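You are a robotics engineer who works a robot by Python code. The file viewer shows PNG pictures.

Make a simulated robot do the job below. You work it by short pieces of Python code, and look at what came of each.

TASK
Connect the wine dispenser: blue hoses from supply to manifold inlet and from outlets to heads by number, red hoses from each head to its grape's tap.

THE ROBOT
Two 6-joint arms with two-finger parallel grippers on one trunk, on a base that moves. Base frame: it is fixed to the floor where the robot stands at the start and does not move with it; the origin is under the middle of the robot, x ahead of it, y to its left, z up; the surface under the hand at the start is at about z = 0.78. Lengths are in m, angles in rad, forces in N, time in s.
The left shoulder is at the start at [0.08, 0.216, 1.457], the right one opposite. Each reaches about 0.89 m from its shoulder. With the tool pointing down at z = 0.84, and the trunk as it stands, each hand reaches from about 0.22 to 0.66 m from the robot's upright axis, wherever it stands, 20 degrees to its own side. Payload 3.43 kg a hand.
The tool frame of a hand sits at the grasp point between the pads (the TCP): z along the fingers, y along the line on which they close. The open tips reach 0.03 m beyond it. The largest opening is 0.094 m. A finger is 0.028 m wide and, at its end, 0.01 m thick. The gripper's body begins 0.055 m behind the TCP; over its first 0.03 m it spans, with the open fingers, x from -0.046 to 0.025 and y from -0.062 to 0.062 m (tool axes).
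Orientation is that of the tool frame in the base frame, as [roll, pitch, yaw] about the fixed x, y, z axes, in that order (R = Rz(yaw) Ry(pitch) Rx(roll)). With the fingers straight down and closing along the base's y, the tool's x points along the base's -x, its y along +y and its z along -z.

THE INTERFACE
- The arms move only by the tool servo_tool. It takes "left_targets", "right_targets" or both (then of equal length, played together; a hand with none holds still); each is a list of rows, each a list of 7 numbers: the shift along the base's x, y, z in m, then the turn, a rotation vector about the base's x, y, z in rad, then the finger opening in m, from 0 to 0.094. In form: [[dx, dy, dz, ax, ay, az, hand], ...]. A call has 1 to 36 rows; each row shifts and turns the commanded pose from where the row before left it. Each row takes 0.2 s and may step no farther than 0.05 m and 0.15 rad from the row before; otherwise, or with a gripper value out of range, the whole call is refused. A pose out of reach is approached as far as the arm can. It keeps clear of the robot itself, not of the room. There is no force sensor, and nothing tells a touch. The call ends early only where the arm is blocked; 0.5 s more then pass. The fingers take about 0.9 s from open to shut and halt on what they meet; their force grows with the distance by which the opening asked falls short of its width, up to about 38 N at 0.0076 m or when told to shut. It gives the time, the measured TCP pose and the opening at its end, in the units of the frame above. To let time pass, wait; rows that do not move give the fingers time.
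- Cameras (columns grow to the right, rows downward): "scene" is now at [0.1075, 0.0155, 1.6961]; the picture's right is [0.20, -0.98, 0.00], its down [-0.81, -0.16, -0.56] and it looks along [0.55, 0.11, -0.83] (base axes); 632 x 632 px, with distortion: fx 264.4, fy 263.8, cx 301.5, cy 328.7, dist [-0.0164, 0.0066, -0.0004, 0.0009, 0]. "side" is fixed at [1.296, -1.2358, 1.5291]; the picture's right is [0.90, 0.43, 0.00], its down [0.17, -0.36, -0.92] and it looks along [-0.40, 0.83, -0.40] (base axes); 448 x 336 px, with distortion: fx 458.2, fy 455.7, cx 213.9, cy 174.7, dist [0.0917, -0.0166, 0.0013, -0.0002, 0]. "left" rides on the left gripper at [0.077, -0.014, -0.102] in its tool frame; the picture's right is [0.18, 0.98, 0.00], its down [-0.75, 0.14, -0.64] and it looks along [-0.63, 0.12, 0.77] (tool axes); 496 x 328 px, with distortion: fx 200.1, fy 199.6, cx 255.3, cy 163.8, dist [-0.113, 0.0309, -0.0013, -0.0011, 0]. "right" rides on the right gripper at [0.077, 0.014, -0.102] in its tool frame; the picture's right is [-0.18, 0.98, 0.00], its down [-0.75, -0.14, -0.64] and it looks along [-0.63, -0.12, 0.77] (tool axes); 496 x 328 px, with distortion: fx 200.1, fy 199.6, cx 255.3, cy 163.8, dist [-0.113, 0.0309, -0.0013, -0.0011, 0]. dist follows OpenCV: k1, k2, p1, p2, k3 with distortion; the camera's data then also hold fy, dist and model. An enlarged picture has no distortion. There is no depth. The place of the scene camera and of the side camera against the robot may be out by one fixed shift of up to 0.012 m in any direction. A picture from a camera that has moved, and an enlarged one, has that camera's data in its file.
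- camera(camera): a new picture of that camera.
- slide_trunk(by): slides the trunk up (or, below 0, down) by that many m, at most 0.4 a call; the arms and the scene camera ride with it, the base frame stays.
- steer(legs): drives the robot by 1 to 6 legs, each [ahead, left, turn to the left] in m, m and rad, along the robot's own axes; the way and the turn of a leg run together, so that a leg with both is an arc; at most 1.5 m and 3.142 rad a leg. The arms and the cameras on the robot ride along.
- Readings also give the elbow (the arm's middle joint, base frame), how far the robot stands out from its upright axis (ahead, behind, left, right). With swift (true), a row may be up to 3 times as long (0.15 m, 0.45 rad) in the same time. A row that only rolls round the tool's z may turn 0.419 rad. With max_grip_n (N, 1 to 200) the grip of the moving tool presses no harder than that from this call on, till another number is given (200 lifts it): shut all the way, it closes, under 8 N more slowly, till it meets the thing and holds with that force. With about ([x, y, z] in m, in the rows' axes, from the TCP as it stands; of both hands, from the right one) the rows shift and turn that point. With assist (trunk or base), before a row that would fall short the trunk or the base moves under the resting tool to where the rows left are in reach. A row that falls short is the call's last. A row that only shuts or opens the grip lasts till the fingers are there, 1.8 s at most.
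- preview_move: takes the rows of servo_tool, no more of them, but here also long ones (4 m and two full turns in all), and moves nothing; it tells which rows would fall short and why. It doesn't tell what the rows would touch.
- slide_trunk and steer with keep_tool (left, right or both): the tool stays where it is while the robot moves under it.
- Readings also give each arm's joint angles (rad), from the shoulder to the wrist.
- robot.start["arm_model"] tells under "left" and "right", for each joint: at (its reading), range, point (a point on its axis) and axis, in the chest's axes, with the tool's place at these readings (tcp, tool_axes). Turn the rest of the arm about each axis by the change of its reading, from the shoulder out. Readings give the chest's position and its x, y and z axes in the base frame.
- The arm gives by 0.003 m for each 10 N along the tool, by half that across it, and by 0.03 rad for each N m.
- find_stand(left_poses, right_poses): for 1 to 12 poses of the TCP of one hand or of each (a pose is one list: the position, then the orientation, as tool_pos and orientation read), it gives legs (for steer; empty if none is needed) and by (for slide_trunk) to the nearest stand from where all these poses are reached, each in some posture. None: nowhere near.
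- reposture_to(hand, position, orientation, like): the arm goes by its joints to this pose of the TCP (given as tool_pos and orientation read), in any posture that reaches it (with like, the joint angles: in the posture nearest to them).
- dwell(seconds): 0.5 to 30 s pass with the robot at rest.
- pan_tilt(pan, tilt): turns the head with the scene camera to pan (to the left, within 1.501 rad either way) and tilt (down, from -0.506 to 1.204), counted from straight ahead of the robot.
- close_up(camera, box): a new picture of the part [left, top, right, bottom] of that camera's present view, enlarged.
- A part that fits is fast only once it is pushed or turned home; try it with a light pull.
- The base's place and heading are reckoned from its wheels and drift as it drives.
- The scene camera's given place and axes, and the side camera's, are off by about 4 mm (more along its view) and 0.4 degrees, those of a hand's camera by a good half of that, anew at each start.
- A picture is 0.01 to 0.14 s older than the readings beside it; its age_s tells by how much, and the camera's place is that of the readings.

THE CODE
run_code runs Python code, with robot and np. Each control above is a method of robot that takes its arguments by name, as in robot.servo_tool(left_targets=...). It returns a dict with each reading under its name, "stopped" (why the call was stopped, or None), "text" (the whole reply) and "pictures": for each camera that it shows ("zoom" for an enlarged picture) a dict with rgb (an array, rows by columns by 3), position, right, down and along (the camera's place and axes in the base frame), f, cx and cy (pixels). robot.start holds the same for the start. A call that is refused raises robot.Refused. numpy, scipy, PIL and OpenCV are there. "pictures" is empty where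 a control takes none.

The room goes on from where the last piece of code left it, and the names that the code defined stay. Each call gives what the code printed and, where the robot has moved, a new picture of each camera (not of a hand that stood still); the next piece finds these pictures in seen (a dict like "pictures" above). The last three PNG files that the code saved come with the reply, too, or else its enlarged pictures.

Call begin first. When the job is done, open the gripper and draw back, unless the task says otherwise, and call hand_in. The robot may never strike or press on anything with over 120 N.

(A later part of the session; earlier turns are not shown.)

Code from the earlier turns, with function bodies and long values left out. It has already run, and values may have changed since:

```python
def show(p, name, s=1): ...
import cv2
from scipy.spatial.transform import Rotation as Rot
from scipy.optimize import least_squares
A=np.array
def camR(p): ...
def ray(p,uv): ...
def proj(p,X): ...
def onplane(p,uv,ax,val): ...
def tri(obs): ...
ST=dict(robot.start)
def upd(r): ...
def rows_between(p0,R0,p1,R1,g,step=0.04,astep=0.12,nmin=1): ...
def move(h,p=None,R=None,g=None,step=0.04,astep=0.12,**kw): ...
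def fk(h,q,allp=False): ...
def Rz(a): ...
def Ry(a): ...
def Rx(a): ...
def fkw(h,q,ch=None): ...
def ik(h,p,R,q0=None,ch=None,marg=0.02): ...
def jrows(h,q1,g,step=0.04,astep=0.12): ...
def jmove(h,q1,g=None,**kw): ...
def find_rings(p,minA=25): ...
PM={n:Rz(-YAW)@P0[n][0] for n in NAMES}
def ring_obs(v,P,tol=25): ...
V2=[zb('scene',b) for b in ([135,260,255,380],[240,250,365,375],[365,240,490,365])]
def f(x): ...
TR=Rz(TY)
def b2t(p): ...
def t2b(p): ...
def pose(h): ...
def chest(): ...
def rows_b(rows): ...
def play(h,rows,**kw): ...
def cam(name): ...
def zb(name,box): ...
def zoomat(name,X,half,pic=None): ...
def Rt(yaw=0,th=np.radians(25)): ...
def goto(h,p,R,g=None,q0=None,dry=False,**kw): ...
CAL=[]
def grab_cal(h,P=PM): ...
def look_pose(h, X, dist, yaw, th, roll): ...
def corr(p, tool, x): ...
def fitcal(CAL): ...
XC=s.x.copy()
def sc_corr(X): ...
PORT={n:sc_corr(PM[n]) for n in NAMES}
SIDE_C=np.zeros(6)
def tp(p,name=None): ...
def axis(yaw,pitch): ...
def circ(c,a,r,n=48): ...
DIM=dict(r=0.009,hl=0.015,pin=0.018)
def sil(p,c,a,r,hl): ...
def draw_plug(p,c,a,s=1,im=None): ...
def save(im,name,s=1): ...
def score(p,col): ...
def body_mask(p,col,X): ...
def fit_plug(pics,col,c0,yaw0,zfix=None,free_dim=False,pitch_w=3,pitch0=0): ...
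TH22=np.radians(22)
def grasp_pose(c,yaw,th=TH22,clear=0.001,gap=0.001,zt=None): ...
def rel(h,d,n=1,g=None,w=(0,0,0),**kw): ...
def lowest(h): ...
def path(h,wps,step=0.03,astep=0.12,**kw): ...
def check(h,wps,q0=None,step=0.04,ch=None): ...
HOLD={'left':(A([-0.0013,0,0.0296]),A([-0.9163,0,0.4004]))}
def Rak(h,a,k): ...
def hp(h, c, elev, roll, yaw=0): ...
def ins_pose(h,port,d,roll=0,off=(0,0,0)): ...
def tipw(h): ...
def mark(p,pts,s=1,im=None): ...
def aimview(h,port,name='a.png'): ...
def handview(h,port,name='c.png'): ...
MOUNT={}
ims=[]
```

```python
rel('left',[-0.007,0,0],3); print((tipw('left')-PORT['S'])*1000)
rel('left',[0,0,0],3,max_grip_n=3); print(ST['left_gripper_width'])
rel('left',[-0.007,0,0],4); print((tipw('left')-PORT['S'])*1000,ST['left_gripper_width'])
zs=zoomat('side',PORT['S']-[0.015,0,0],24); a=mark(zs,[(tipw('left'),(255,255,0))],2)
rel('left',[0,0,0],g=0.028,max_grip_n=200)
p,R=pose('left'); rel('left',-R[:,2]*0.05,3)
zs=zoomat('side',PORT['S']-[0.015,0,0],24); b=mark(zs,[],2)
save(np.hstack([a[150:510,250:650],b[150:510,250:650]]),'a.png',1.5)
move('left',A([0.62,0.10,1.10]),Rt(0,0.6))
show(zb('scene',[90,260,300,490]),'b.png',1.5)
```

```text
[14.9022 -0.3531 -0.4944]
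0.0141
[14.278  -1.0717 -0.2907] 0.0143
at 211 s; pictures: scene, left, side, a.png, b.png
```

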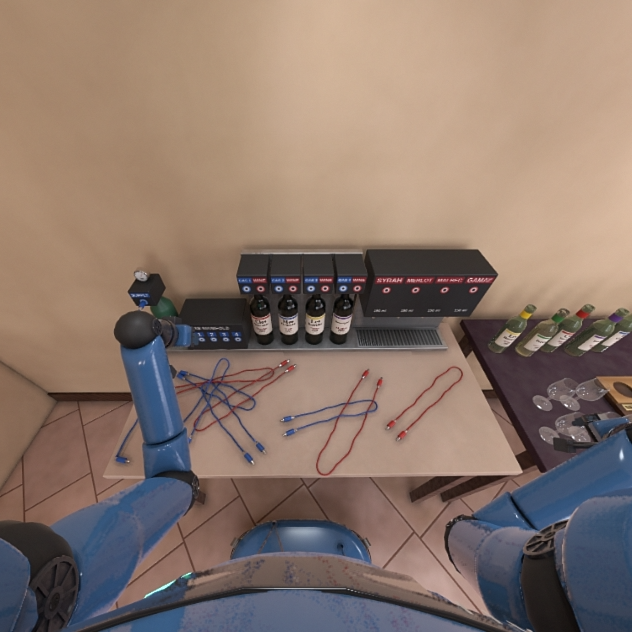

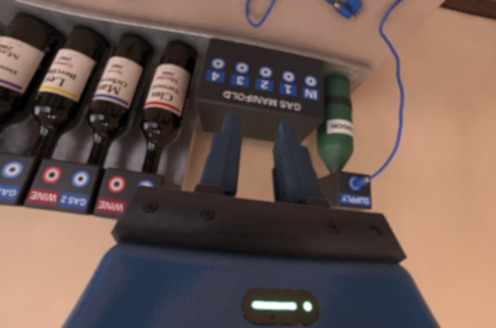

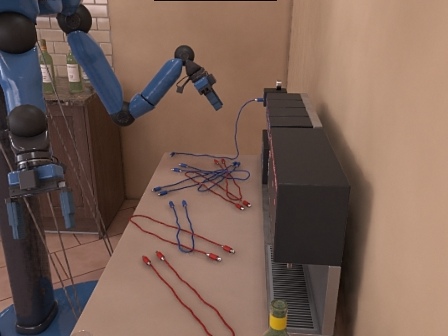

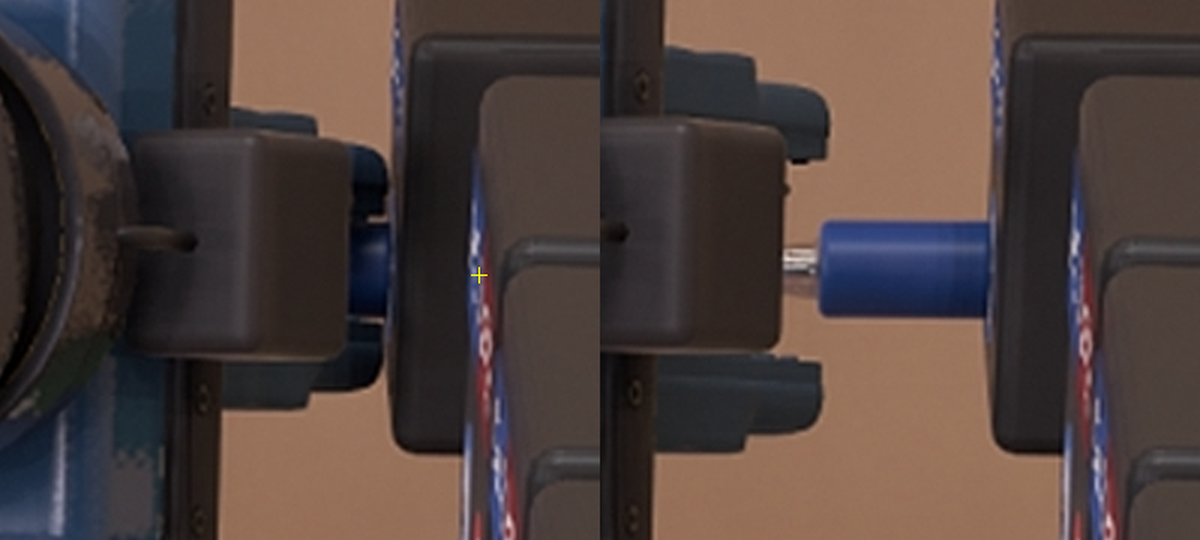

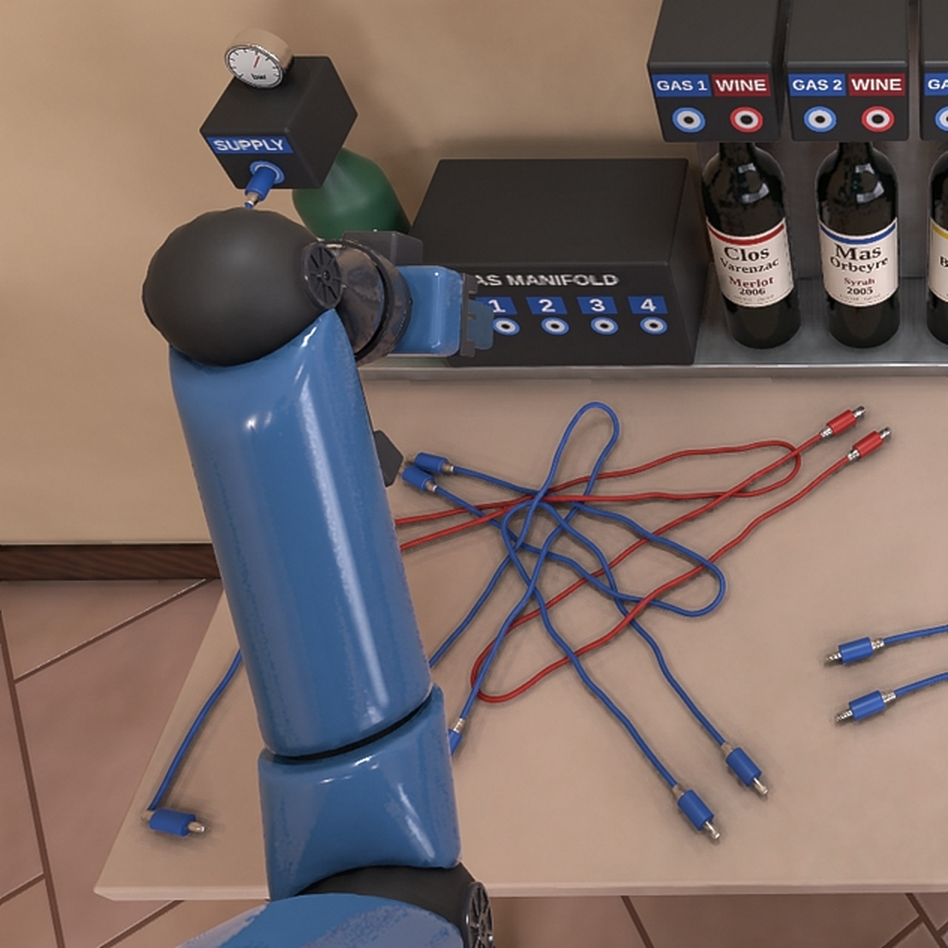

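```python
for i in range(2):
    upd(robot.dwell(seconds=0.5)); p=robot.camera(camera='left')['pictures']['left']; tp_,tR=pose('left')
    print(tR.T@(b2t(p['position'])-tp_),tp_)
def plug_from_scene(uv,col,yaw,z=0.7878,show_=None):
    sc=cam('scene'); c=onplane(sc,uv,2,z); zz=zoomat('scene',c,26,sc)
    x,e=fit_plug([zz],col,c,yaw,z,pitch_w=20); print('scene fit',x[:5],round(e,2))
    if show_: save(draw_plug(zz,x[:3],axis(x[3],x[4])),show_)
    return x[:3],x[3]
c,yaw=plug_from_scene((122,459),'b',-1.75,show_='a.png')
def best_q(h,p,R,ch=None):
    out=[]
    for q7 in(0,1.8,-1.8,2.8,-2.8):
        q,e=ik(h,p,R,[ST[h+'_joint angles'][0],0.4,0,1.2,0,-1.5,q7],ch)
        if e<0.001 and not any(np.abs(q-o).max()<0.05 for o in out): out.append(q)
    return out
print(best_q('left',*grasp_pose(c,yaw)))
```

```text
[ 0.0762 -0.015  -0.1014] [0.6214 0.1005 1.1005]
[ 0.0763 -0.0149 -0.1013] [0.6211 0.1005 1.1006]
scene fit [ 0.4022  0.3389  0.7878 -1.7701 -0.1363] 1.56
[array([ 0.9857,  0.4458,  0.    ,  0.9839,  0.1483, -1.7844, -2.7406])]
at 212 s; pictures: scene, side, a.png
```

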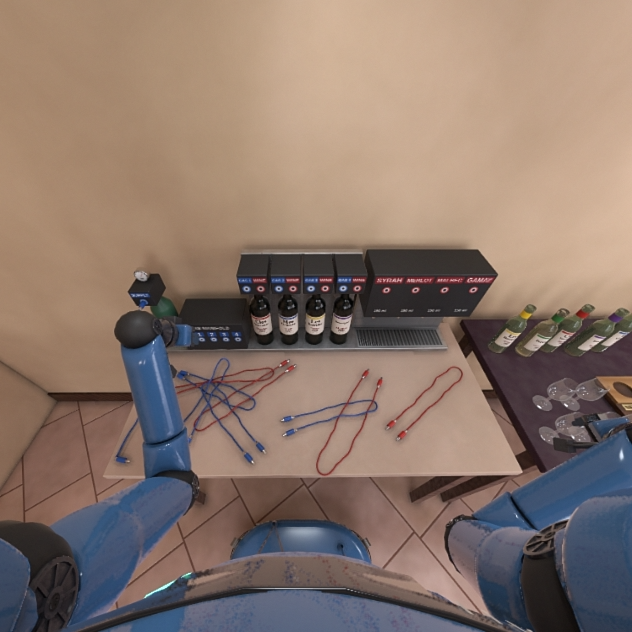

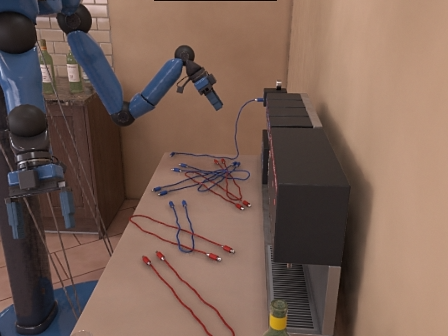

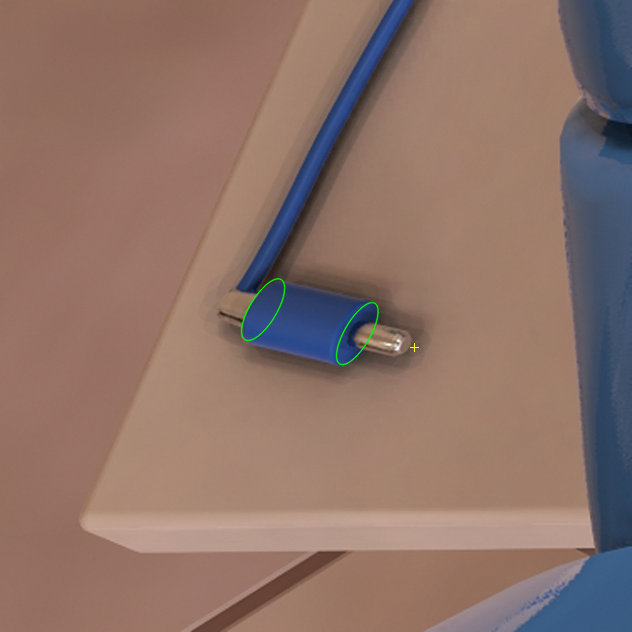

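```python
_tp0=tp
def tp(p,name=None):
    if name in('left','right'):
        q=dict(p); tp_,tR=pose(name); q['position']=tp_+tR@MOUNT[name][0]; M=tR@MOUNT[name][1]
        q['right'],q['down'],q['along']=M.T
        q=corr(q,(tp_,tR),XC[4:10] if name=='left' else XC[10:16]); q['tool']=(tp_,tR); q['cam']=name
        return q
    return _tp0(p,name)
def wrap(a): return (a+np.pi)%(2*np.pi)-np.pi
def hover(h,c,yaw,dz=0.05,g=0.034,th=TH22,via=0.12,q=None):
    p,R=grasp_pose(c,yaw,th)
    if q is None:
        qs=best_q(h,p,R)
        if not qs: print('no IK'); return False
        q=min(qs,key=lambda x:abs(x[6])+abs(x[4]))
    for v in (via,0.09,0.07,dz):
        qv,e=ik(h,p+[0,0,v],R,q)
        if e<0.001: break
    else:
        qv,e=ik(h,p+[0,0,dz],R,q); print('via inexact',e)
        if e>0.03: return False
    rows,P=jrows(h,qv,g)
    if P[:,2].min()<min(P[0,2],P[-1,2])-0.03 or P[:,0].max()>max(0.74,P[0,0],P[-1,0])+0.01: print('path risky',P.min(0),P.max(0)); return False
    jmove(h,qv,g); move(h,p+[0,0,0.025],R,g=g,step=0.025); return True
ZP=0.7878
def descend(h,col,c,yaw,th=TH22,gap=0.001):
    z=zoomat(h,c,60); x,e=fit_plug([z],col,c,yaw,ZP,pitch_w=10); print('hover fit',x[:5],round(e,2))
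    a=draw_plug(z,x[:3],axis(x[3],x[4]))
    if e>0.45 or np.linalg.norm(x[:2]-c[:2])>0.008 or abs(wrap(x[3]-yaw))>0.25: save(a,'a.png',2); print('fit doubtful'); return None
    c=x[:3]; yaw=x[3]; p,R=grasp_pose(c,yaw,th,gap=gap)
    move(h,p+[0,0,0.006],R,step=0.012); move(h,p,R,step=0.004)
    for it in range(2):
        z=zoomat(h,c,55); x,e=fit_plug([z],col,c,yaw,ZP,pitch_w=10)
        if e>0.45: print('low fit poor',e); x=A([*c,yaw,0]); break
        p,R=grasp_pose(x[:3],x[3],th,gap=gap); d=p-pose(h)[0]
        if abs(d@axis(yaw,0))<0.001 and abs(d[2])<0.001 and np.linalg.norm(d)<0.003: break
        if it==0: move(h,p,R,step=0.004)
    tp_,tR=pose(h); ct=tR.T@(x[:3]-tp_); at=tR.T@axis(x[3],0)
    print('low fit',x[:5],round(e,2),'in tool',ct,at,'lowest',round(lowest(h),4))
    save(np.hstack([a,draw_plug(z,x[:3],axis(x[3],x[4]))]),'a.png',1.3)
    ct[1]=0; at[1]=0; HOLD[h]=(ct,at/np.linalg.norm(at)); return x
def grip(h,lift=0.04):
    rel(h,[0,0,0],g=0.0,max_grip_n=200); w0=ST[h+'_gripper_width']
    rel(h,[0,0,lift],3); print('width',w0,ST[h+'_gripper_width'])
    p,R=pose(h); ct,at=HOLD[h]; z=zoomat(h,p+R@ct,45); save(draw_plug(z,p+R@ct,R@at),'b.png',1.5); return z
if hover('left',c,yaw):
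    x=descend('left','b',c,yaw)
```

```text
hover fit [ 0.4049  0.3385  0.7878 -1.7739 -0.0472] 0.06
low fit [ 0.4038  0.3367  0.7878 -1.7755 -0.0456] 0.07 in tool [-0.0029 -0.0002  0.0294] [-0.9264  0.0013  0.3765] lowest 0.7808
at 220 s; pictures: scene, left, side, a.png
```

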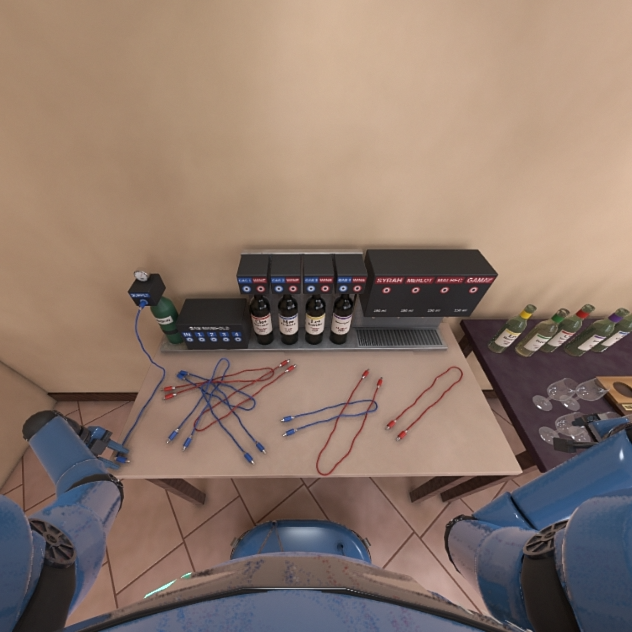

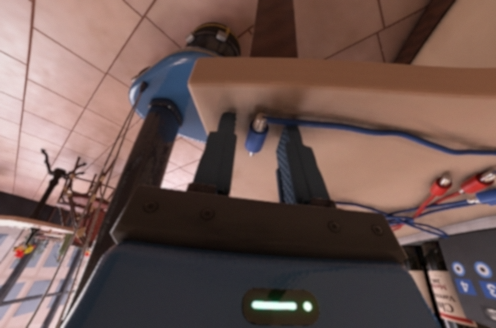

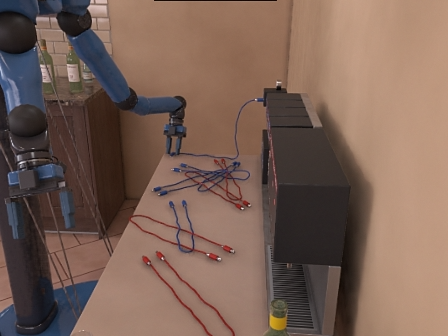

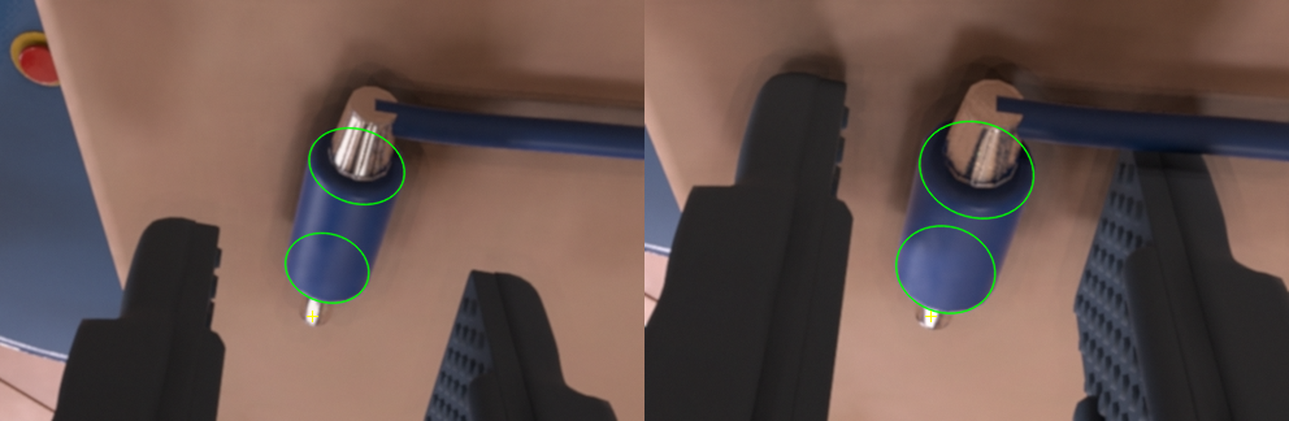

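```python
def trunk_to(z):
    d=z-ST['chest position'][2]
    if abs(d)>0.008: upd(robot.slide_trunk(by=float(d)))
grip('left')
path('left',[hp('left',[0.46,0.30,0.97],0,0,-1.2)])
trunk_to(1.32)
wps=[hp('left',[0.58,0.23,0.90],0,0,-0.3),ins_pose('left','IN',0.05),ins_pose('left','IN',0.006)]
ok,q=check('left',wps+[ins_pose('left','IN',-0.03)]); print(ok,q)
if ok:
    path('left',wps,step=0.02); move('left',*wps[-1]); aimview('left','IN'); handview('left','IN')
```

```text
width 0.0133 0.0133
!! ['left hand out of reach, approached as far as the arm can: row 2 (row 2: joint 5 at its end (1 is at the shoulder); short by 0.017 m and 0.07 rad)']
unreachable [0.4384 0.328  0.8302] 0.009579049036675374 [ 0.94  0.37  0.    1.37  0.29 -1.99 -2.3 ]
False [ 0.9443  0.3737  0.      1.3671  0.2908 -1.9871 -2.301 ]
at 224 s; pictures: scene, right, left, side, b.png
```

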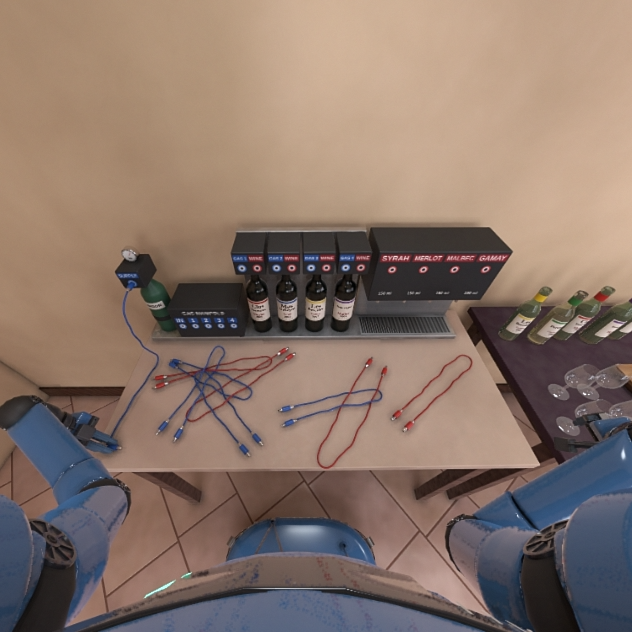

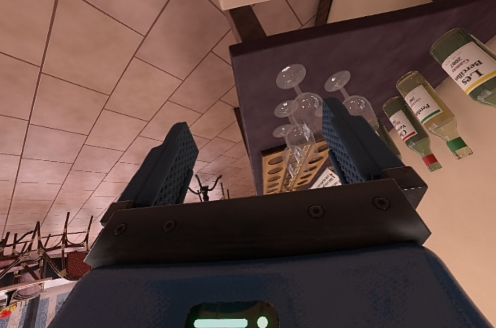

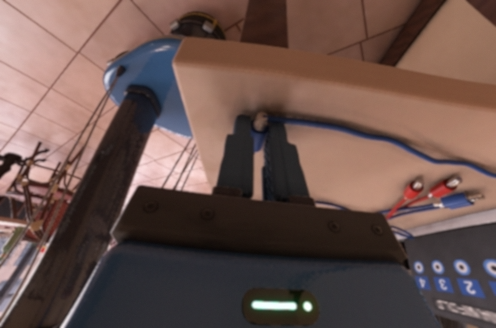

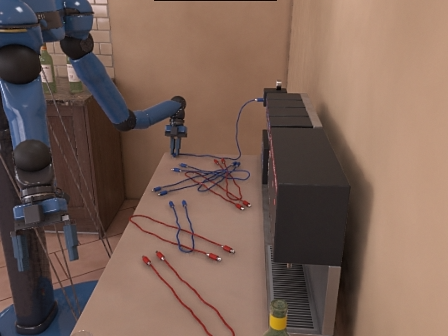

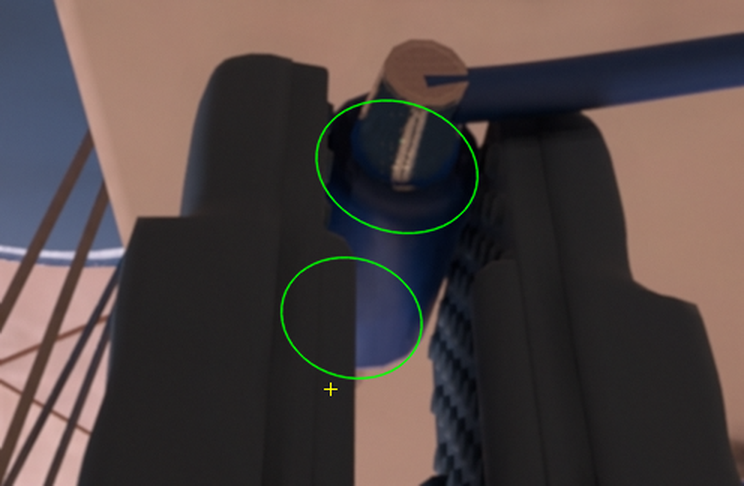

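```python
print(lowest('left'),ST['left_gripper_width'],ST['left_joint angles'])
class Halt(Exception): pass
def play(h,rows,**kw):
    r=None; rows=rows_b(rows)
    for i in range(0,len(rows),36):
        r=upd(robot.servo_tool(**{h+'_targets':rows[i:i+36]},**kw))
        if r.get('stopped') or 'out of reach' in r['text']:
            raise Halt(str(r.get('stopped'))+str([l for l in r['text'].split('\n') if 'reach' in l or 'block' in l or 'stop' in l]))
    return r
def trunk_to(z):
    d=z-ST['chest position'][2]
    for h in('left','right'):
        p=pose(h)[0]
        if d<0 and p[0]>0.25 and lowest(h)+d<0.83: raise Halt('hand too low for trunk move '+h)
        if d<0 and p[0]>0.75: raise Halt('hand near the dispenser '+h)
    if abs(d)>0.008: upd(robot.slide_trunk(by=float(d)))
def go(h,wps,step=0.03,astep=0.12,extra=[]):
    ok,q=check(h,wps+extra)
    if not ok: raise Halt('path not reachable')
    path(h,wps,step=step,astep=astep); return q
trunk_to(1.40)
wps=[hp('left',[0.50,0.30,0.875],0.1,0,-1.0),hp('left',[0.58,0.24,0.93],0.2,0,-0.2)]
print(go('left',wps))
trunk_to(1.32)
wps=[ins_pose('left','IN',0.07),ins_pose('left','IN',0.006)]
print(go('left',wps,step=0.02,extra=[ins_pose('left','IN',-0.03)])); move('left',*wps[-1]); aimview('left','IN'); handview('left','IN')
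```

```text
0.7811350477123057 0.0133 [0.972, 0.407, 0.0, 1.292, 0.209, -2.028, -2.552]
[ 0.6934  0.1501  0.      1.7794  0.4421 -1.535  -0.81  ]
[ 0.3464  0.8495  0.      0.7441  0.1323 -1.2302 -0.358 ]
tip-port [-0.006  -0.0008 -0.0011]
at 234 s; pictures: scene, left, side, a.png, c.png
```

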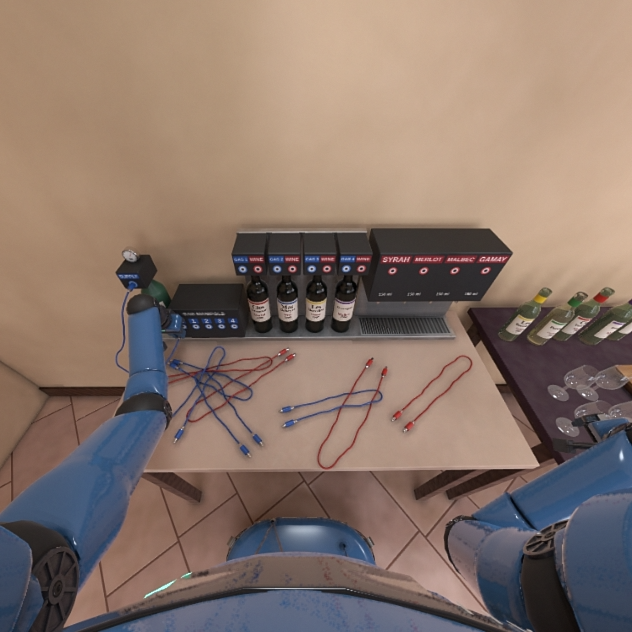

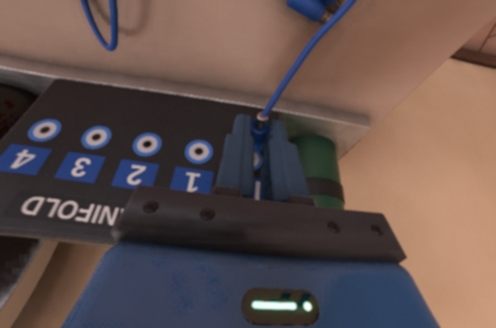

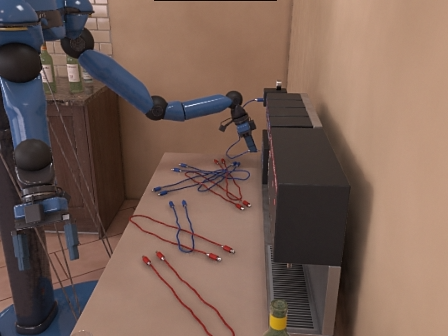

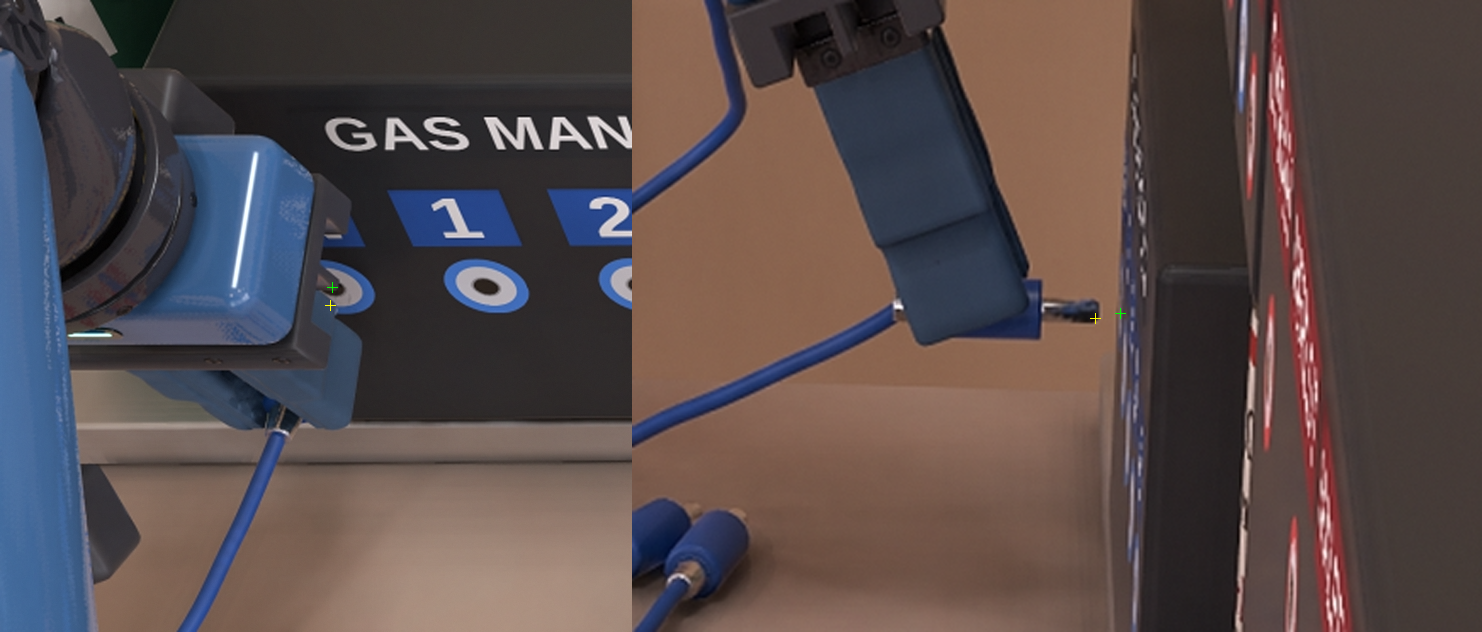

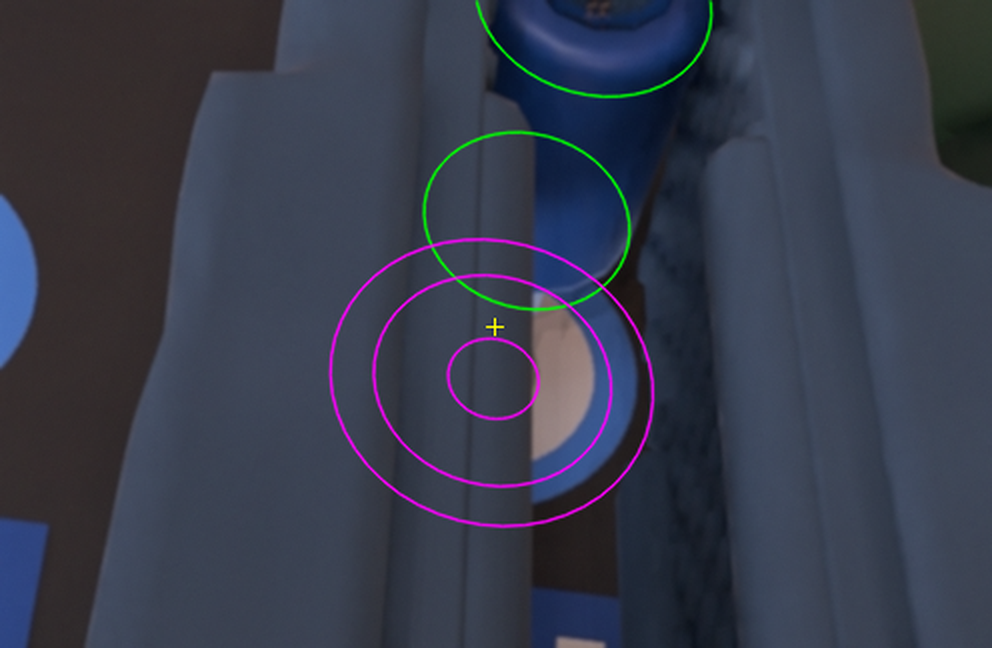

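```python
print('ring r',[round(max(x[2])/2*((PM['G2']-b2t(V2[1]['position']))@(TR.T@V2[1]['along']))/V2[1]['f'],4) for x in find_rings(V2[1])])
def depth(h,port): return (tipw(h)-PORT[port])*1000
def push(h,port):
    d0=depth(h,port)[0]; cmd=d0
    s_=7.0-d0; rel(h,[s_/1000,0,0],5); cmd+=s_; d=depth(h,port); log=[(round(cmd,1),d.round(1))]
    if d[0]<3.0:
        rel(h,[-0.013,0,0],3); print('not in the hole',log); return False
    rel(h,[0.009,0,0],4); cmd+=9; d=depth(h,port); log.append((round(cmd,1),d.round(1)))
    while cmd<27 and d[0]<13.7:
        rel(h,[0.003,0,0],2); cmd+=3; d=depth(h,port); log.append((round(cmd,1),d.round(1)))
    rel(h,[0.0035,0,0],2); cmd+=3.5; d=depth(h,port); log.append((round(cmd,1),d.round(1)))
    rel(h,[(d[0]-cmd)/1000,0,0],3); d=depth(h,port); log.append(('rest',d.round(1)))
    print(log); return d[0]>13.0
def release(h,port,g=0.026,back=0.05):
    rel(h,[0,0,0],3,max_grip_n=3)
    rel(h,[-0.005,0,0],3); print('light pull',depth(h,port).round(1))
    rel(h,[0.004,0,0],2)
    rel(h,[0,0,0],g=g,max_grip_n=200)
    p,R=pose(h); rel(h,-R[:,2]*back,3)
    zs=zoomat('side',PORT[port]-[0.015,0,0],20)
    im=draw_plug(zs,PORT[port]-[DIM['hl'],0,0],A([1.,0,0]))
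    save(np.hstack([zs['rgb'],im]),'a.png',1.5)
if push('left','IN'): release('left','IN')
```

```text
ring r [np.float64(0.0085), np.float64(0.0084), np.float64(0.0083), np.float64(0.0082), np.float64(0.0083), np.float64(0.0082), np.float64(0.0086), np.float64(0.0084)]
not in the hole [(np.float64(7.0), array([-0.2, -1.1, -0.1]))]
at 236 s; pictures: scene, side
```

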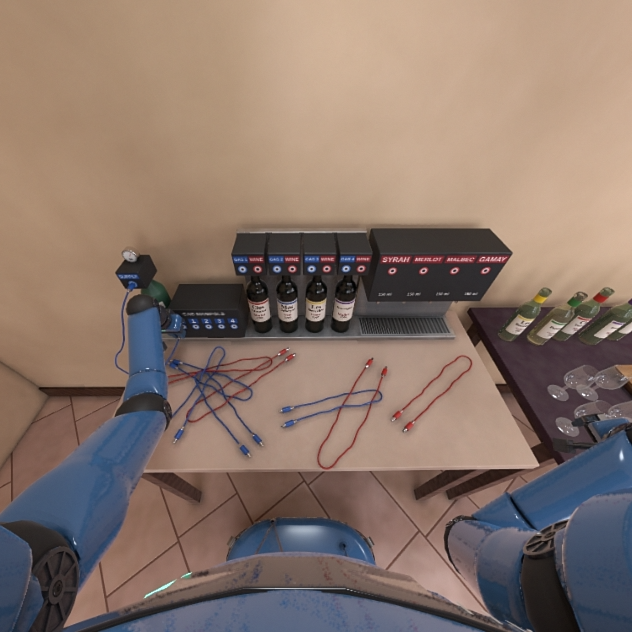

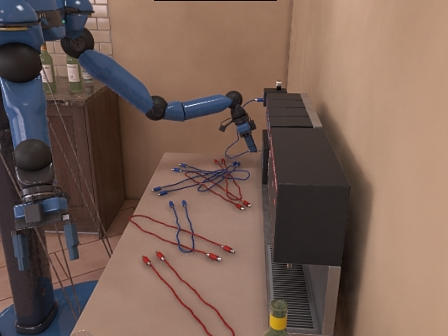

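```python
from scipy.ndimage import map_coordinates
RW,RB=0.0082,0.0116
def ring_fit(z,X,col,verbose=False,srch=0.003):
    # fit the port centre (y,z) on its plane from the visible white/colour border; returns X', inliers
    im=cv2.GaussianBlur(z['rgb'].astype(np.float32),(0,0),0.8); X=A(X,float).copy()
    t=np.linspace(0,2*np.pi,120,endpoint=False); D=np.stack([0*t,np.cos(t),np.sin(t)],1)
    rs=np.arange(RW-srch-0.0016,RW+srch+0.0016,0.0001); pts=[]
    for d in D:
        uv=proj(z,X+np.outer(rs,d))
        if uv.min()<1 or uv[:,0].max()>im.shape[1]-2 or uv[:,1].max()>im.shape[0]-2: continue
        c=np.stack([map_coordinates(im[...,k],[uv[:,1],uv[:,0]],order=1) for k in range(3)],1)+3
        s_=(c[:,2]-c[:,0])/(c[:,2]+c[:,0]) if col=='b' else (c[:,0]-c[:,1])/(c[:,0]+c[:,1])
        best=None
        for i in range(14,len(rs)-14):
            a=c[i-12:i-4].mean(0); b=c[i+4:i+12].mean(0); sa=s_[i-12:i-4].mean(); sb=s_[i+4:i+12].mean()
            if a.min()<55 or (a.max()-a.min())/a.max()>0.33 or sb-sa<0.2 or b.max()<0.55*a.max(): continue
            if col=='b' and not(0.45*a[1]<b[1]<1.05*a[1]): continue
            ch=0 if col=='b' else 1
            mid=(a[ch]+b[ch])/2
            if c[i,ch]>=mid>c[i+1,ch]:
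                best=rs[i]+0.0001*(c[i,ch]-mid)/(c[i,ch]-c[i+1,ch]); break
        if best: pts.append(X+best*d)
    if len(pts)<8: return None,0,None
    P=A(pts)
    s=least_squares(lambda x:np.r_[(np.hypot(P[:,1]-x[0],P[:,2]-x[1])-x[2])*1000,(x[2]-RW)*1000*(0.1 if len(P)>100 else 30)],[X[1],X[2],RW],loss='cauchy',f_scale=0.12,x_scale=0.001)
    inl=np.abs(s.fun[:-1])<0.25
    return A([X[0],s.x[0],s.x[1]]),int(inl.sum()),(P[inl],s.x[2])
print(depth('left','IN'))
pl=cam('left')
for n in ('M4','M3','M2','M1','IN'):
    z=zoomat('left',PORT[n],41,pl); X,k,ex=ring_fit(z,PORT[n],'b'); print(n,None if X is None else ((X-PORT[n])*1000,k,ex[1]))
im=z['rgb'].copy()
for P_ in ex[0]:
    u=proj(z,P_); cv2.circle(im,(int(round(u[0])),int(round(u[1]))),1,(0,255,0),-1)
save(im,'a.png',2)
show(zb('side',[235,85,315,145]),'b.png',2.5); show(zb('side',[235,130,315,190]),'c.png',2.5)
```

```text
[-6.1174 -0.1076  0.2885]
M4 (array([ 0.    , -0.0142, -0.3688]), 120, np.float64(0.008746727313670296))
M3 (array([ 0.    ,  0.0201, -0.3214]), 120, np.float64(0.008747246693495832))
M2 (array([ 0.    ,  0.0542, -0.2282]), 120, np.float64(0.008748141025537854))
M1 (array([ 0.    ,  0.0728, -0.2254]), 120, np.float64(0.008745259765147884))
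IN (array([ 0.    ,  0.7307, -0.0805]), 38, np.float64(0.008200254148766023))
at 236 s; pictures: a.png, b.png, c.png
```

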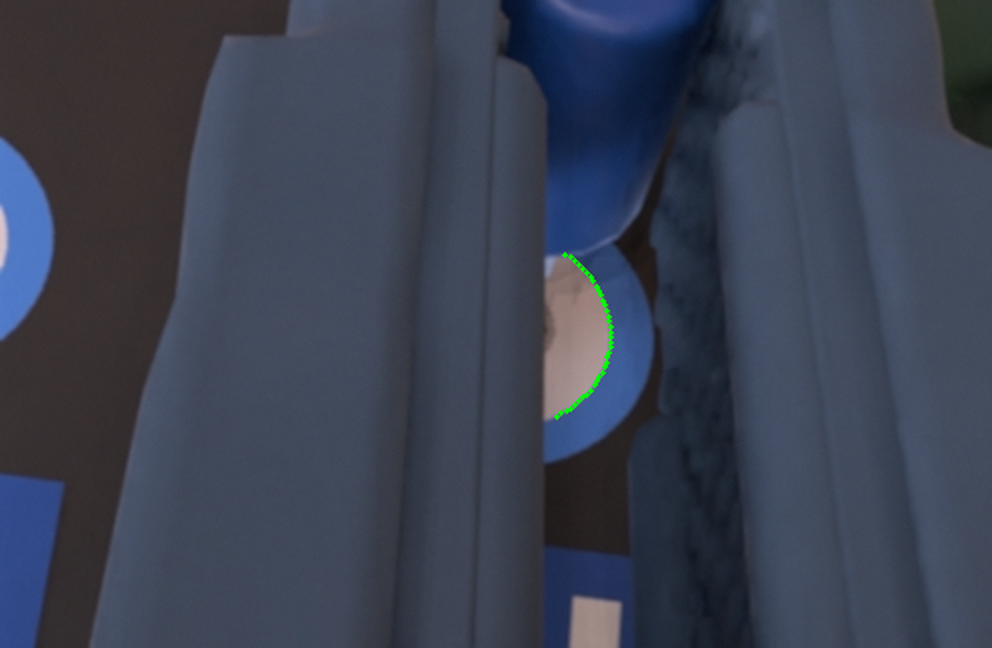

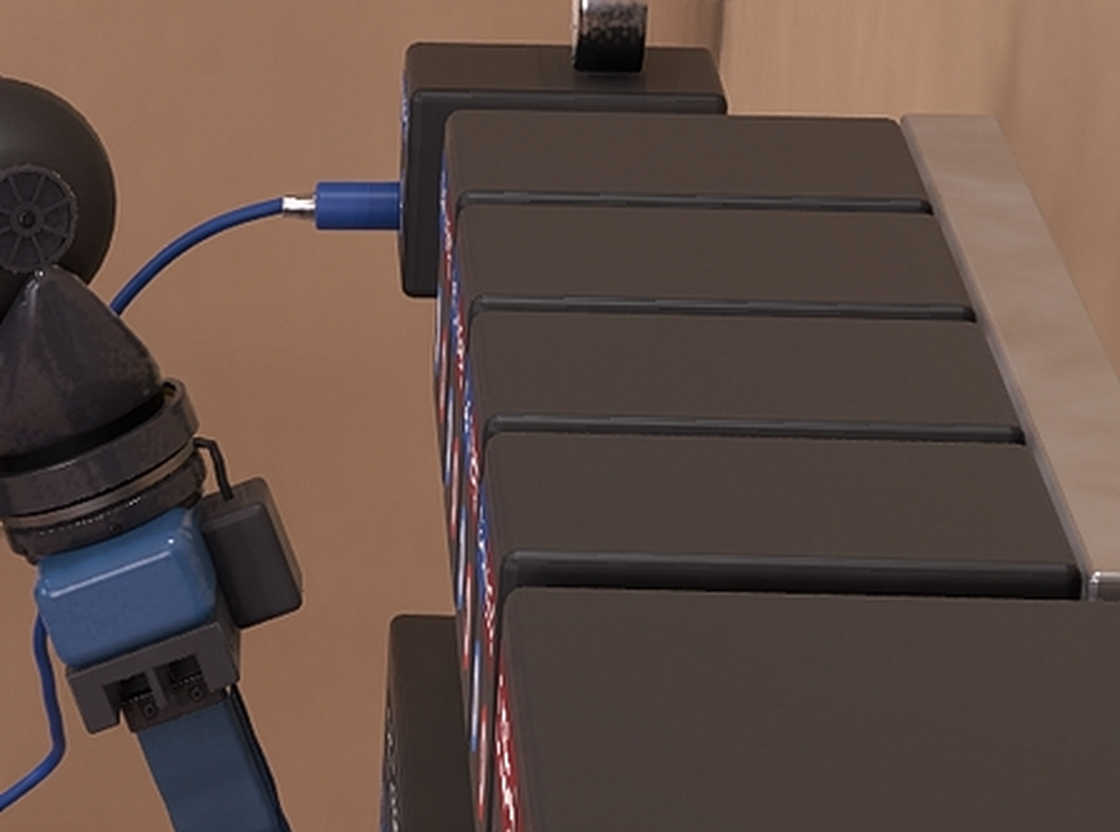

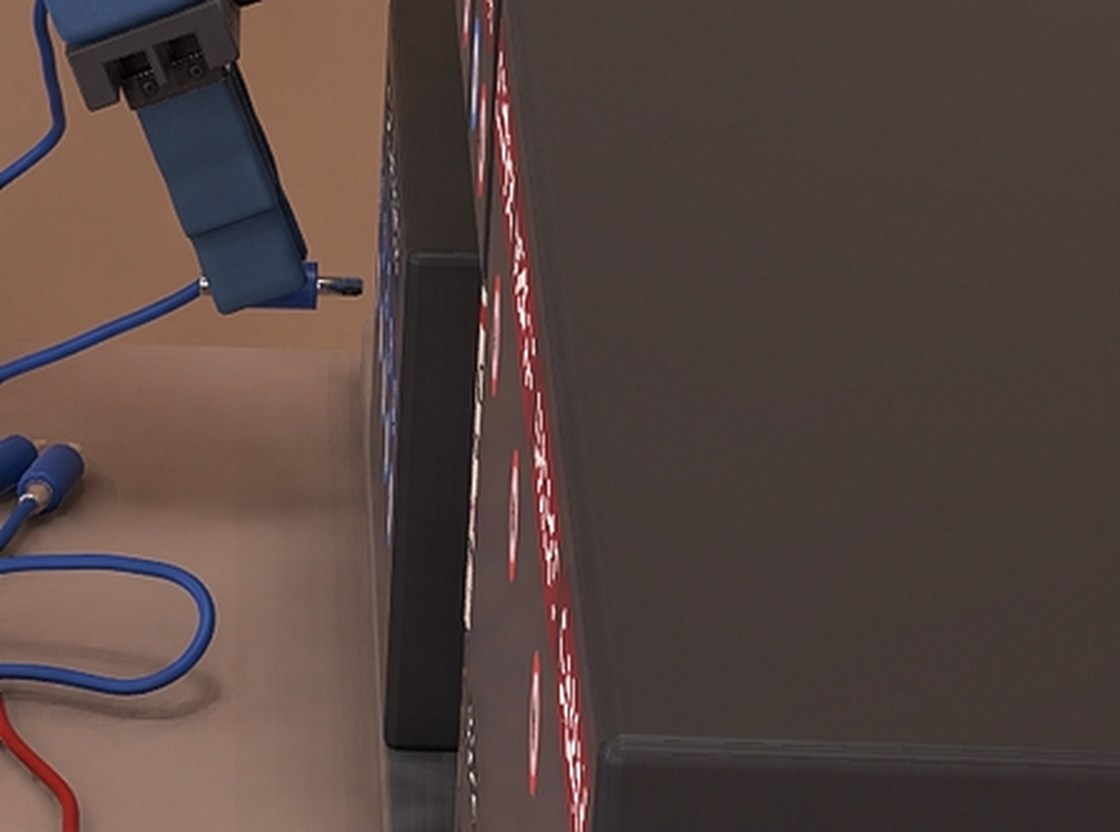

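```python
RW=0.00875
SIDE_C[:]=0
b=zb('side',[235,85,315,145]); c_=zb('side',[235,130,315,190]); d_=zb('side',[235,160,315,220])
SO=[]
def sx(u,v,s=2.5): return (A([u,v])+0.5)/s-0.5
SO.append((b,sx(358,206),PORT['S']-[0.0125,0,0]))
# red rings at grazing angle: centroid of the ring blob
for z,n,uv in ((c_,'T1',(496,336)),(c_,'T2',(513,516)),(c_,'T3',(535,722)),(c_,'W4',(483,140))):
    SO.append((z,sx(*uv),PORT[n]))
sc=cam('scene'); sd=cam('side')
PL=[]
for uv,col,yw in (((287,408),'b',1.75),((288,423),'b',1.85),((396,414),'r',2.45),((408,426),'r',2.45),((369,362),'r',-0.4),((384,371),'r',-0.3),((245,451),'b',-2.4),((257,438),'b',-2.4),((291,357),'r',-0.9),((283,352),'r',-0.9),((178,434),'b',3.0)):
    c0,yw=plug_from_scene(uv,col,yw); PL.append((c0,yw,col))
    guess=c0+[0.0076,-0.0018,-0.007]
    z=zoomat('side',guess,30,sd); x,e=fit_plug([z],col,guess,yw,guess[2],pitch_w=20)
    if e<0.5: SO.append((z,proj(z,x[:3]),c0))
def f(x):
    out=[]
    for z,uv,X in SO:
        q=corr(z,(None,np.eye(3)),x); o,v=ray(q,uv); out.append(((X-o)-v*((X-o)@v))*1000)
    return np.r_[np.concatenate(out),x[:3]/0.01*0.3,x[3:]/0.007*0.3]
s=least_squares(f,np.zeros(6),loss='soft_l1',f_scale=0.3,x_scale=0.001); print(s.x*1000); print(s.fun[:-6].reshape(-1,3).round(2))
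SIDE_C[:]=s.x
def sideview(h,port,name='a.png'):
    p,R=pose(h); ct,at=HOLD[h]; cw=p+R@ct; a=R@at
    z=zoomat('side',cw+a*0.012,14); S=2.5
    I=cv2.resize(z['rgb'],None,fx=S,fy=S,interpolation=cv2.INTER_CUBIC); J=I.copy()
    def pl(P,col): cv2.polylines(J,[(((proj(z,P)+0.5)*S-0.5)*16).astype(np.int32)],False,col,1,cv2.LINE_AA,4)
    for c0,c1,r_ in((cw-a*DIM['hl'],cw+a*DIM['hl'],DIM['r']),(cw+a*DIM['hl'],cw+a*(DIM['hl']+DIM['pin']),0.003)):
        hull=cv2.convexHull(((proj(z,np.vstack([circ(c0,a,r_),circ(c1,a,r_)]))+0.5)*S-0.5).astype(np.float32))
        cv2.polylines(J,[(hull*16).astype(np.int32)],True,(255,255,0),1,cv2.LINE_AA,4)
    pl([PORT[port]-[0.008,0,0],PORT[port]+[0.005,0,0]],(0,255,0))
    sc_=z['f']*S/((cw-z['position'])@z['along'])/1000
    print('side px/mm',round(sc_,2)); save(np.hstack([I[200:640,200:950],J[200:640,200:950]]),name); return z
zs=sideview('left','IN')
```

```text
scene fit [ 0.5281 -0.1634  0.7878  1.8655  0.0155] 0.17
scene fit [ 0.4831 -0.1736  0.7878  1.9706  0.0111] 0.18
scene fit [ 0.5064 -0.5051  0.7878  2.2304 -0.0197] 0.14
scene fit [ 0.4716 -0.532   0.7878  2.229  -0.0201] 0.26
scene fit [ 0.6999 -0.4521  0.7878 -0.6672  0.0075] 0.1
scene fit [ 0.6615 -0.4981  0.7878 -0.5074 -0.0022] 0.11
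scene fit [ 0.4071 -0.0473  0.7878 -2.3602 -0.0047] 0.18
scene fit [ 0.4374 -0.0803  0.7878 -2.3569 -0.0048] 0.17
scene fit [ 0.7261 -0.1695  0.7878 -0.8902  0.0052] 0.14
scene fit [ 0.7508 -0.1437  0.7878 -0.9133  0.0052] 0.14
scene fit [0.4521 0.1517 0.7878 2.832  0.0135] 0.19
[-12.9072 -16.1452   1.0432   4.9921   0.4705  -2.1175]
[[ 0.86  0.04  0.24]
 [-0.03 -0.02 -0.06]
 [ 0.12 -0.02 -0.04]
 [-0.14 -0.19 -0.45]
 [ 0.18 -0.2  -0.57]
 [-0.21 -0.08 -0.1 ]
 [-0.34 -0.17 -0.21]
 [-0.18  0.09  0.2 ]
 [-0.15  0.08  0.17]
 [ 0.13  0.45  0.71]
 [ 0.52  0.17  0.19]
 [-0.31 -0.17 -0.21]
 [-0.3  -0.15 -0.2 ]
 [ 0.1   0.26  0.51]
 [ 0.14  0.26  0.51]
 [ 0.14 -0.2  -0.53]]
side px/mm 9.01
at 236 s; pictures: a.png
```

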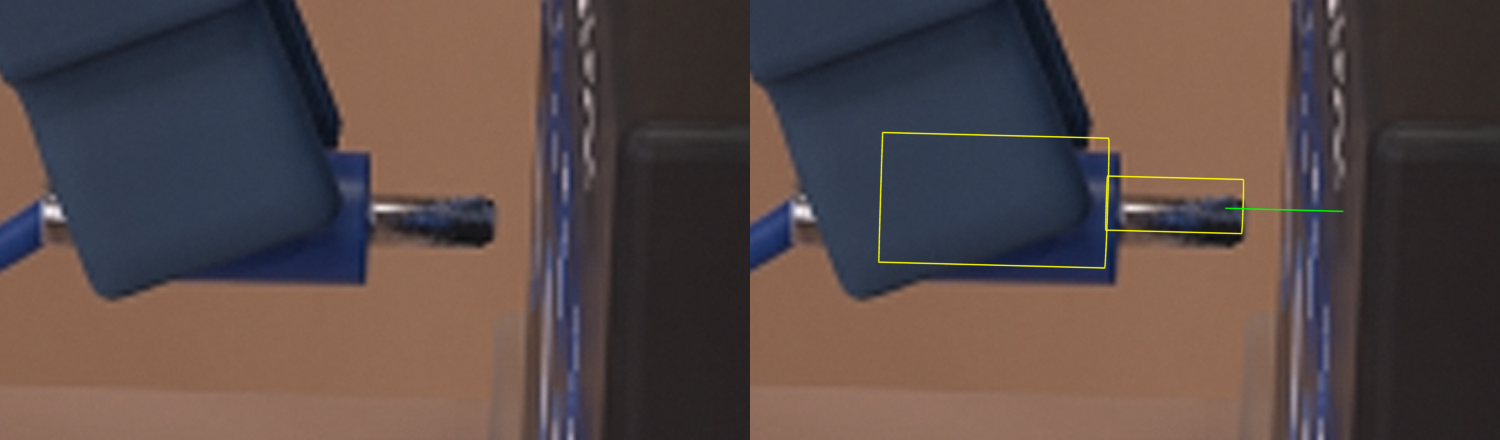

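```python
DIM['pin']=0.0138
def side_fit(h,col,z=None):
    p,R=pose(h); ct,at=HOLD[h]; cw=p+R@ct; a=R@at
    z=z or zoomat('side',cw+a*0.012,14)
    S=cv2.GaussianBlur(score(z,col),(0,0),0.8); th=0.05 if col=='b' else 0.34
    v=cw-z['position']; v/=np.linalg.norm(v); dn=np.cross(a,v); dn/=np.linalg.norm(dn)
    if dn[2]>0: dn=-dn
    def samp(P): uv=proj(z,P); return map_coordinates(S,[uv[:,1],uv[:,0]],order=1)
    ts=np.arange(-0.004,0.0041,0.0001); E=[]
    for s_ in np.arange(0.001,0.0101,0.0005):
        y=samp(cw+a*s_+np.outer(DIM['r']+ts,dn)); k=[i for i in range(6,len(ts)-6) if y[i]>=th>y[i+1] and y[i-5]>th and y[i+6]<th]
        if k: i=min(k,key=lambda i:abs(ts[i])); E.append((s_,ts[i]+0.0001*(y[i]-th)/(y[i]-y[i+1])))
    if len(E)<8: return None
    E=A(E); s=least_squares(lambda x:np.r_[(x[0]+x[1]*(E[:,0]-0.007)-E[:,1])*1000,x[1]*3],[np.median(E[:,1]),0],loss='cauchy',f_scale=0.1,x_scale=[0.001,0.05])
    nin=int((np.abs(s.fun[:-1])<0.2).sum()); d0,sl=s.x; F=[]
    for r_ in (0.004,0.0045,0.005,0.0055):
        y=samp(cw+dn*(d0+r_)+np.outer(DIM['hl']+ts,a)); k=[i for i in range(6,len(ts)-6) if y[i]>=th>y[i+1] and y[i-5]>th and y[i+6]<th]
        if k: F.append(ts[min(k,key=lambda i:abs(ts[i]))])
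    da=np.median(F) if F else 0
    kz=1/abs(dn[2]); a2=a+A([0,0,-1.])*sl*kz; a2/=np.linalg.norm(a2)
    c2=cw+a*da+A([0,0,-1.])*(d0-sl*0.007)*kz
    return c2,a2,nin,len(F)
def align(h,port,col,d=0.005,n=4,use_side=True,roll=0):
    for it in range(n):
        if use_side:
            sf=side_fit(h,col)
            if sf is None or sf[2]<10: print('side fit poor',sf); return False
            p,R=pose(h); ct=R.T@(sf[0]-p); at=R.T@sf[1]; ct[1]=0; at[1]=0; at/=np.linalg.norm(at); HOLD[h]=(ct,at)
        t=tipw(h); z=zoomat(h,PORT[port],41); X,k,ex=ring_fit(z,PORT[port],col)
        if X is None or k<15: print('ring fit poor',k); X=PORT[port].copy()
        dl=A([PORT[port][0]-d-t[0],X[1]-t[1],(PORT[port][2] if use_side else X[2])-t[2]])
        p,R=pose(h); a=R@HOLD[h][1]; w=np.cross(a,[1.,0,0])
        print('align',it,'move',(dl*1000).round(2),'ring',((X-PORT[port])*1000).round(2)[1:],k,'tilt',w.round(3)[1:],'hold',HOLD[h][0],sf[2:] if use_side else '')
        if abs(dl[1])<0.0004 and abs(dl[2])<0.0004 and abs(dl[0])<0.002 and np.linalg.norm(w)<0.03: return True
        if np.abs(dl[1:]).max()>0.006: print('too far off'); return False
        if np.linalg.norm(w)<0.02: w=np.zeros(3)
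        if abs(dl[0])<0.001: dl[0]=0
        rel(h,dl-(Rot.from_rotvec(w).apply(t-p)-(t-p)),2,w=w)
    return np.abs(dl[1:]).max()<0.001
def push(h,port):
    d0=depth(h,port)[0]; cmd=d0
    s_=6.0-d0; rel(h,[s_/1000,0,0],5); cmd+=s_; d=depth(h,port); log=[(round(cmd,1),d.round(1))]
    if d[0]<2.8:
        rel(h,[-0.011,0,0],3); print('not in the hole',log); return False
    rel(h,[0.009,0,0],4); cmd+=9; d=depth(h,port); log.append((round(cmd,1),d.round(1)))
    while cmd<27 and d[0]<12.6:
        rel(h,[0.003,0,0],2); cmd+=3; d=depth(h,port); log.append((round(cmd,1),d.round(1)))
    rel(h,[0.0035,0,0],2); cmd+=3.5; d=depth(h,port); log.append((round(cmd,1),d.round(1)))
    rel(h,[(d[0]-cmd)/1000,0,0],3); d=depth(h,port); log.append(('rest',d.round(1)))
    print(' | '.join(f'{a}: {b}' for a,b in log)); return d[0]>12.0
ok=align('left','IN','b'); sideview('left','IN','b.png')
if ok and push('left','IN'): release('left','IN')
```

```text
align 0 move [1.12 0.22 1.42] ring [ 0.11 -0.11] 38 tilt [0.003 0.002] hold [-0.0034  0.      0.0314] (19, 4)
align 1 move [ 1.25 -0.53  1.15] ring [-0.29 -0.07] 37 tilt [-0.006  0.   ] hold [-0.0031  0.      0.0309] (19, 4)
align 2 move [-0.1   0.31 -1.4 ] ring [-2.06 -0.58] 43 tilt [0.004 0.001] hold [-0.0041  0.      0.0307] (19, 4)
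align 3 move [-0.15 -0.03 -0.56] ring [-1.1  -1.14] 38 tilt [0.006 0.   ] hold [-0.0044  0.      0.0305] (19, 4)
side px/mm 9.01
6.0: [ 4.3 -0.7  3.2] | 15.0: [ 8.8 -1.   1.3] | 18.0: [13.6 -0.6  0.7] | 21.5: [13.9 -0.7  0.5] | rest: [13.9 -0.6  0.8]
light pull [13.6 -0.7  1.1]
at 248 s; pictures: scene, left, side, b.png, a.png
```

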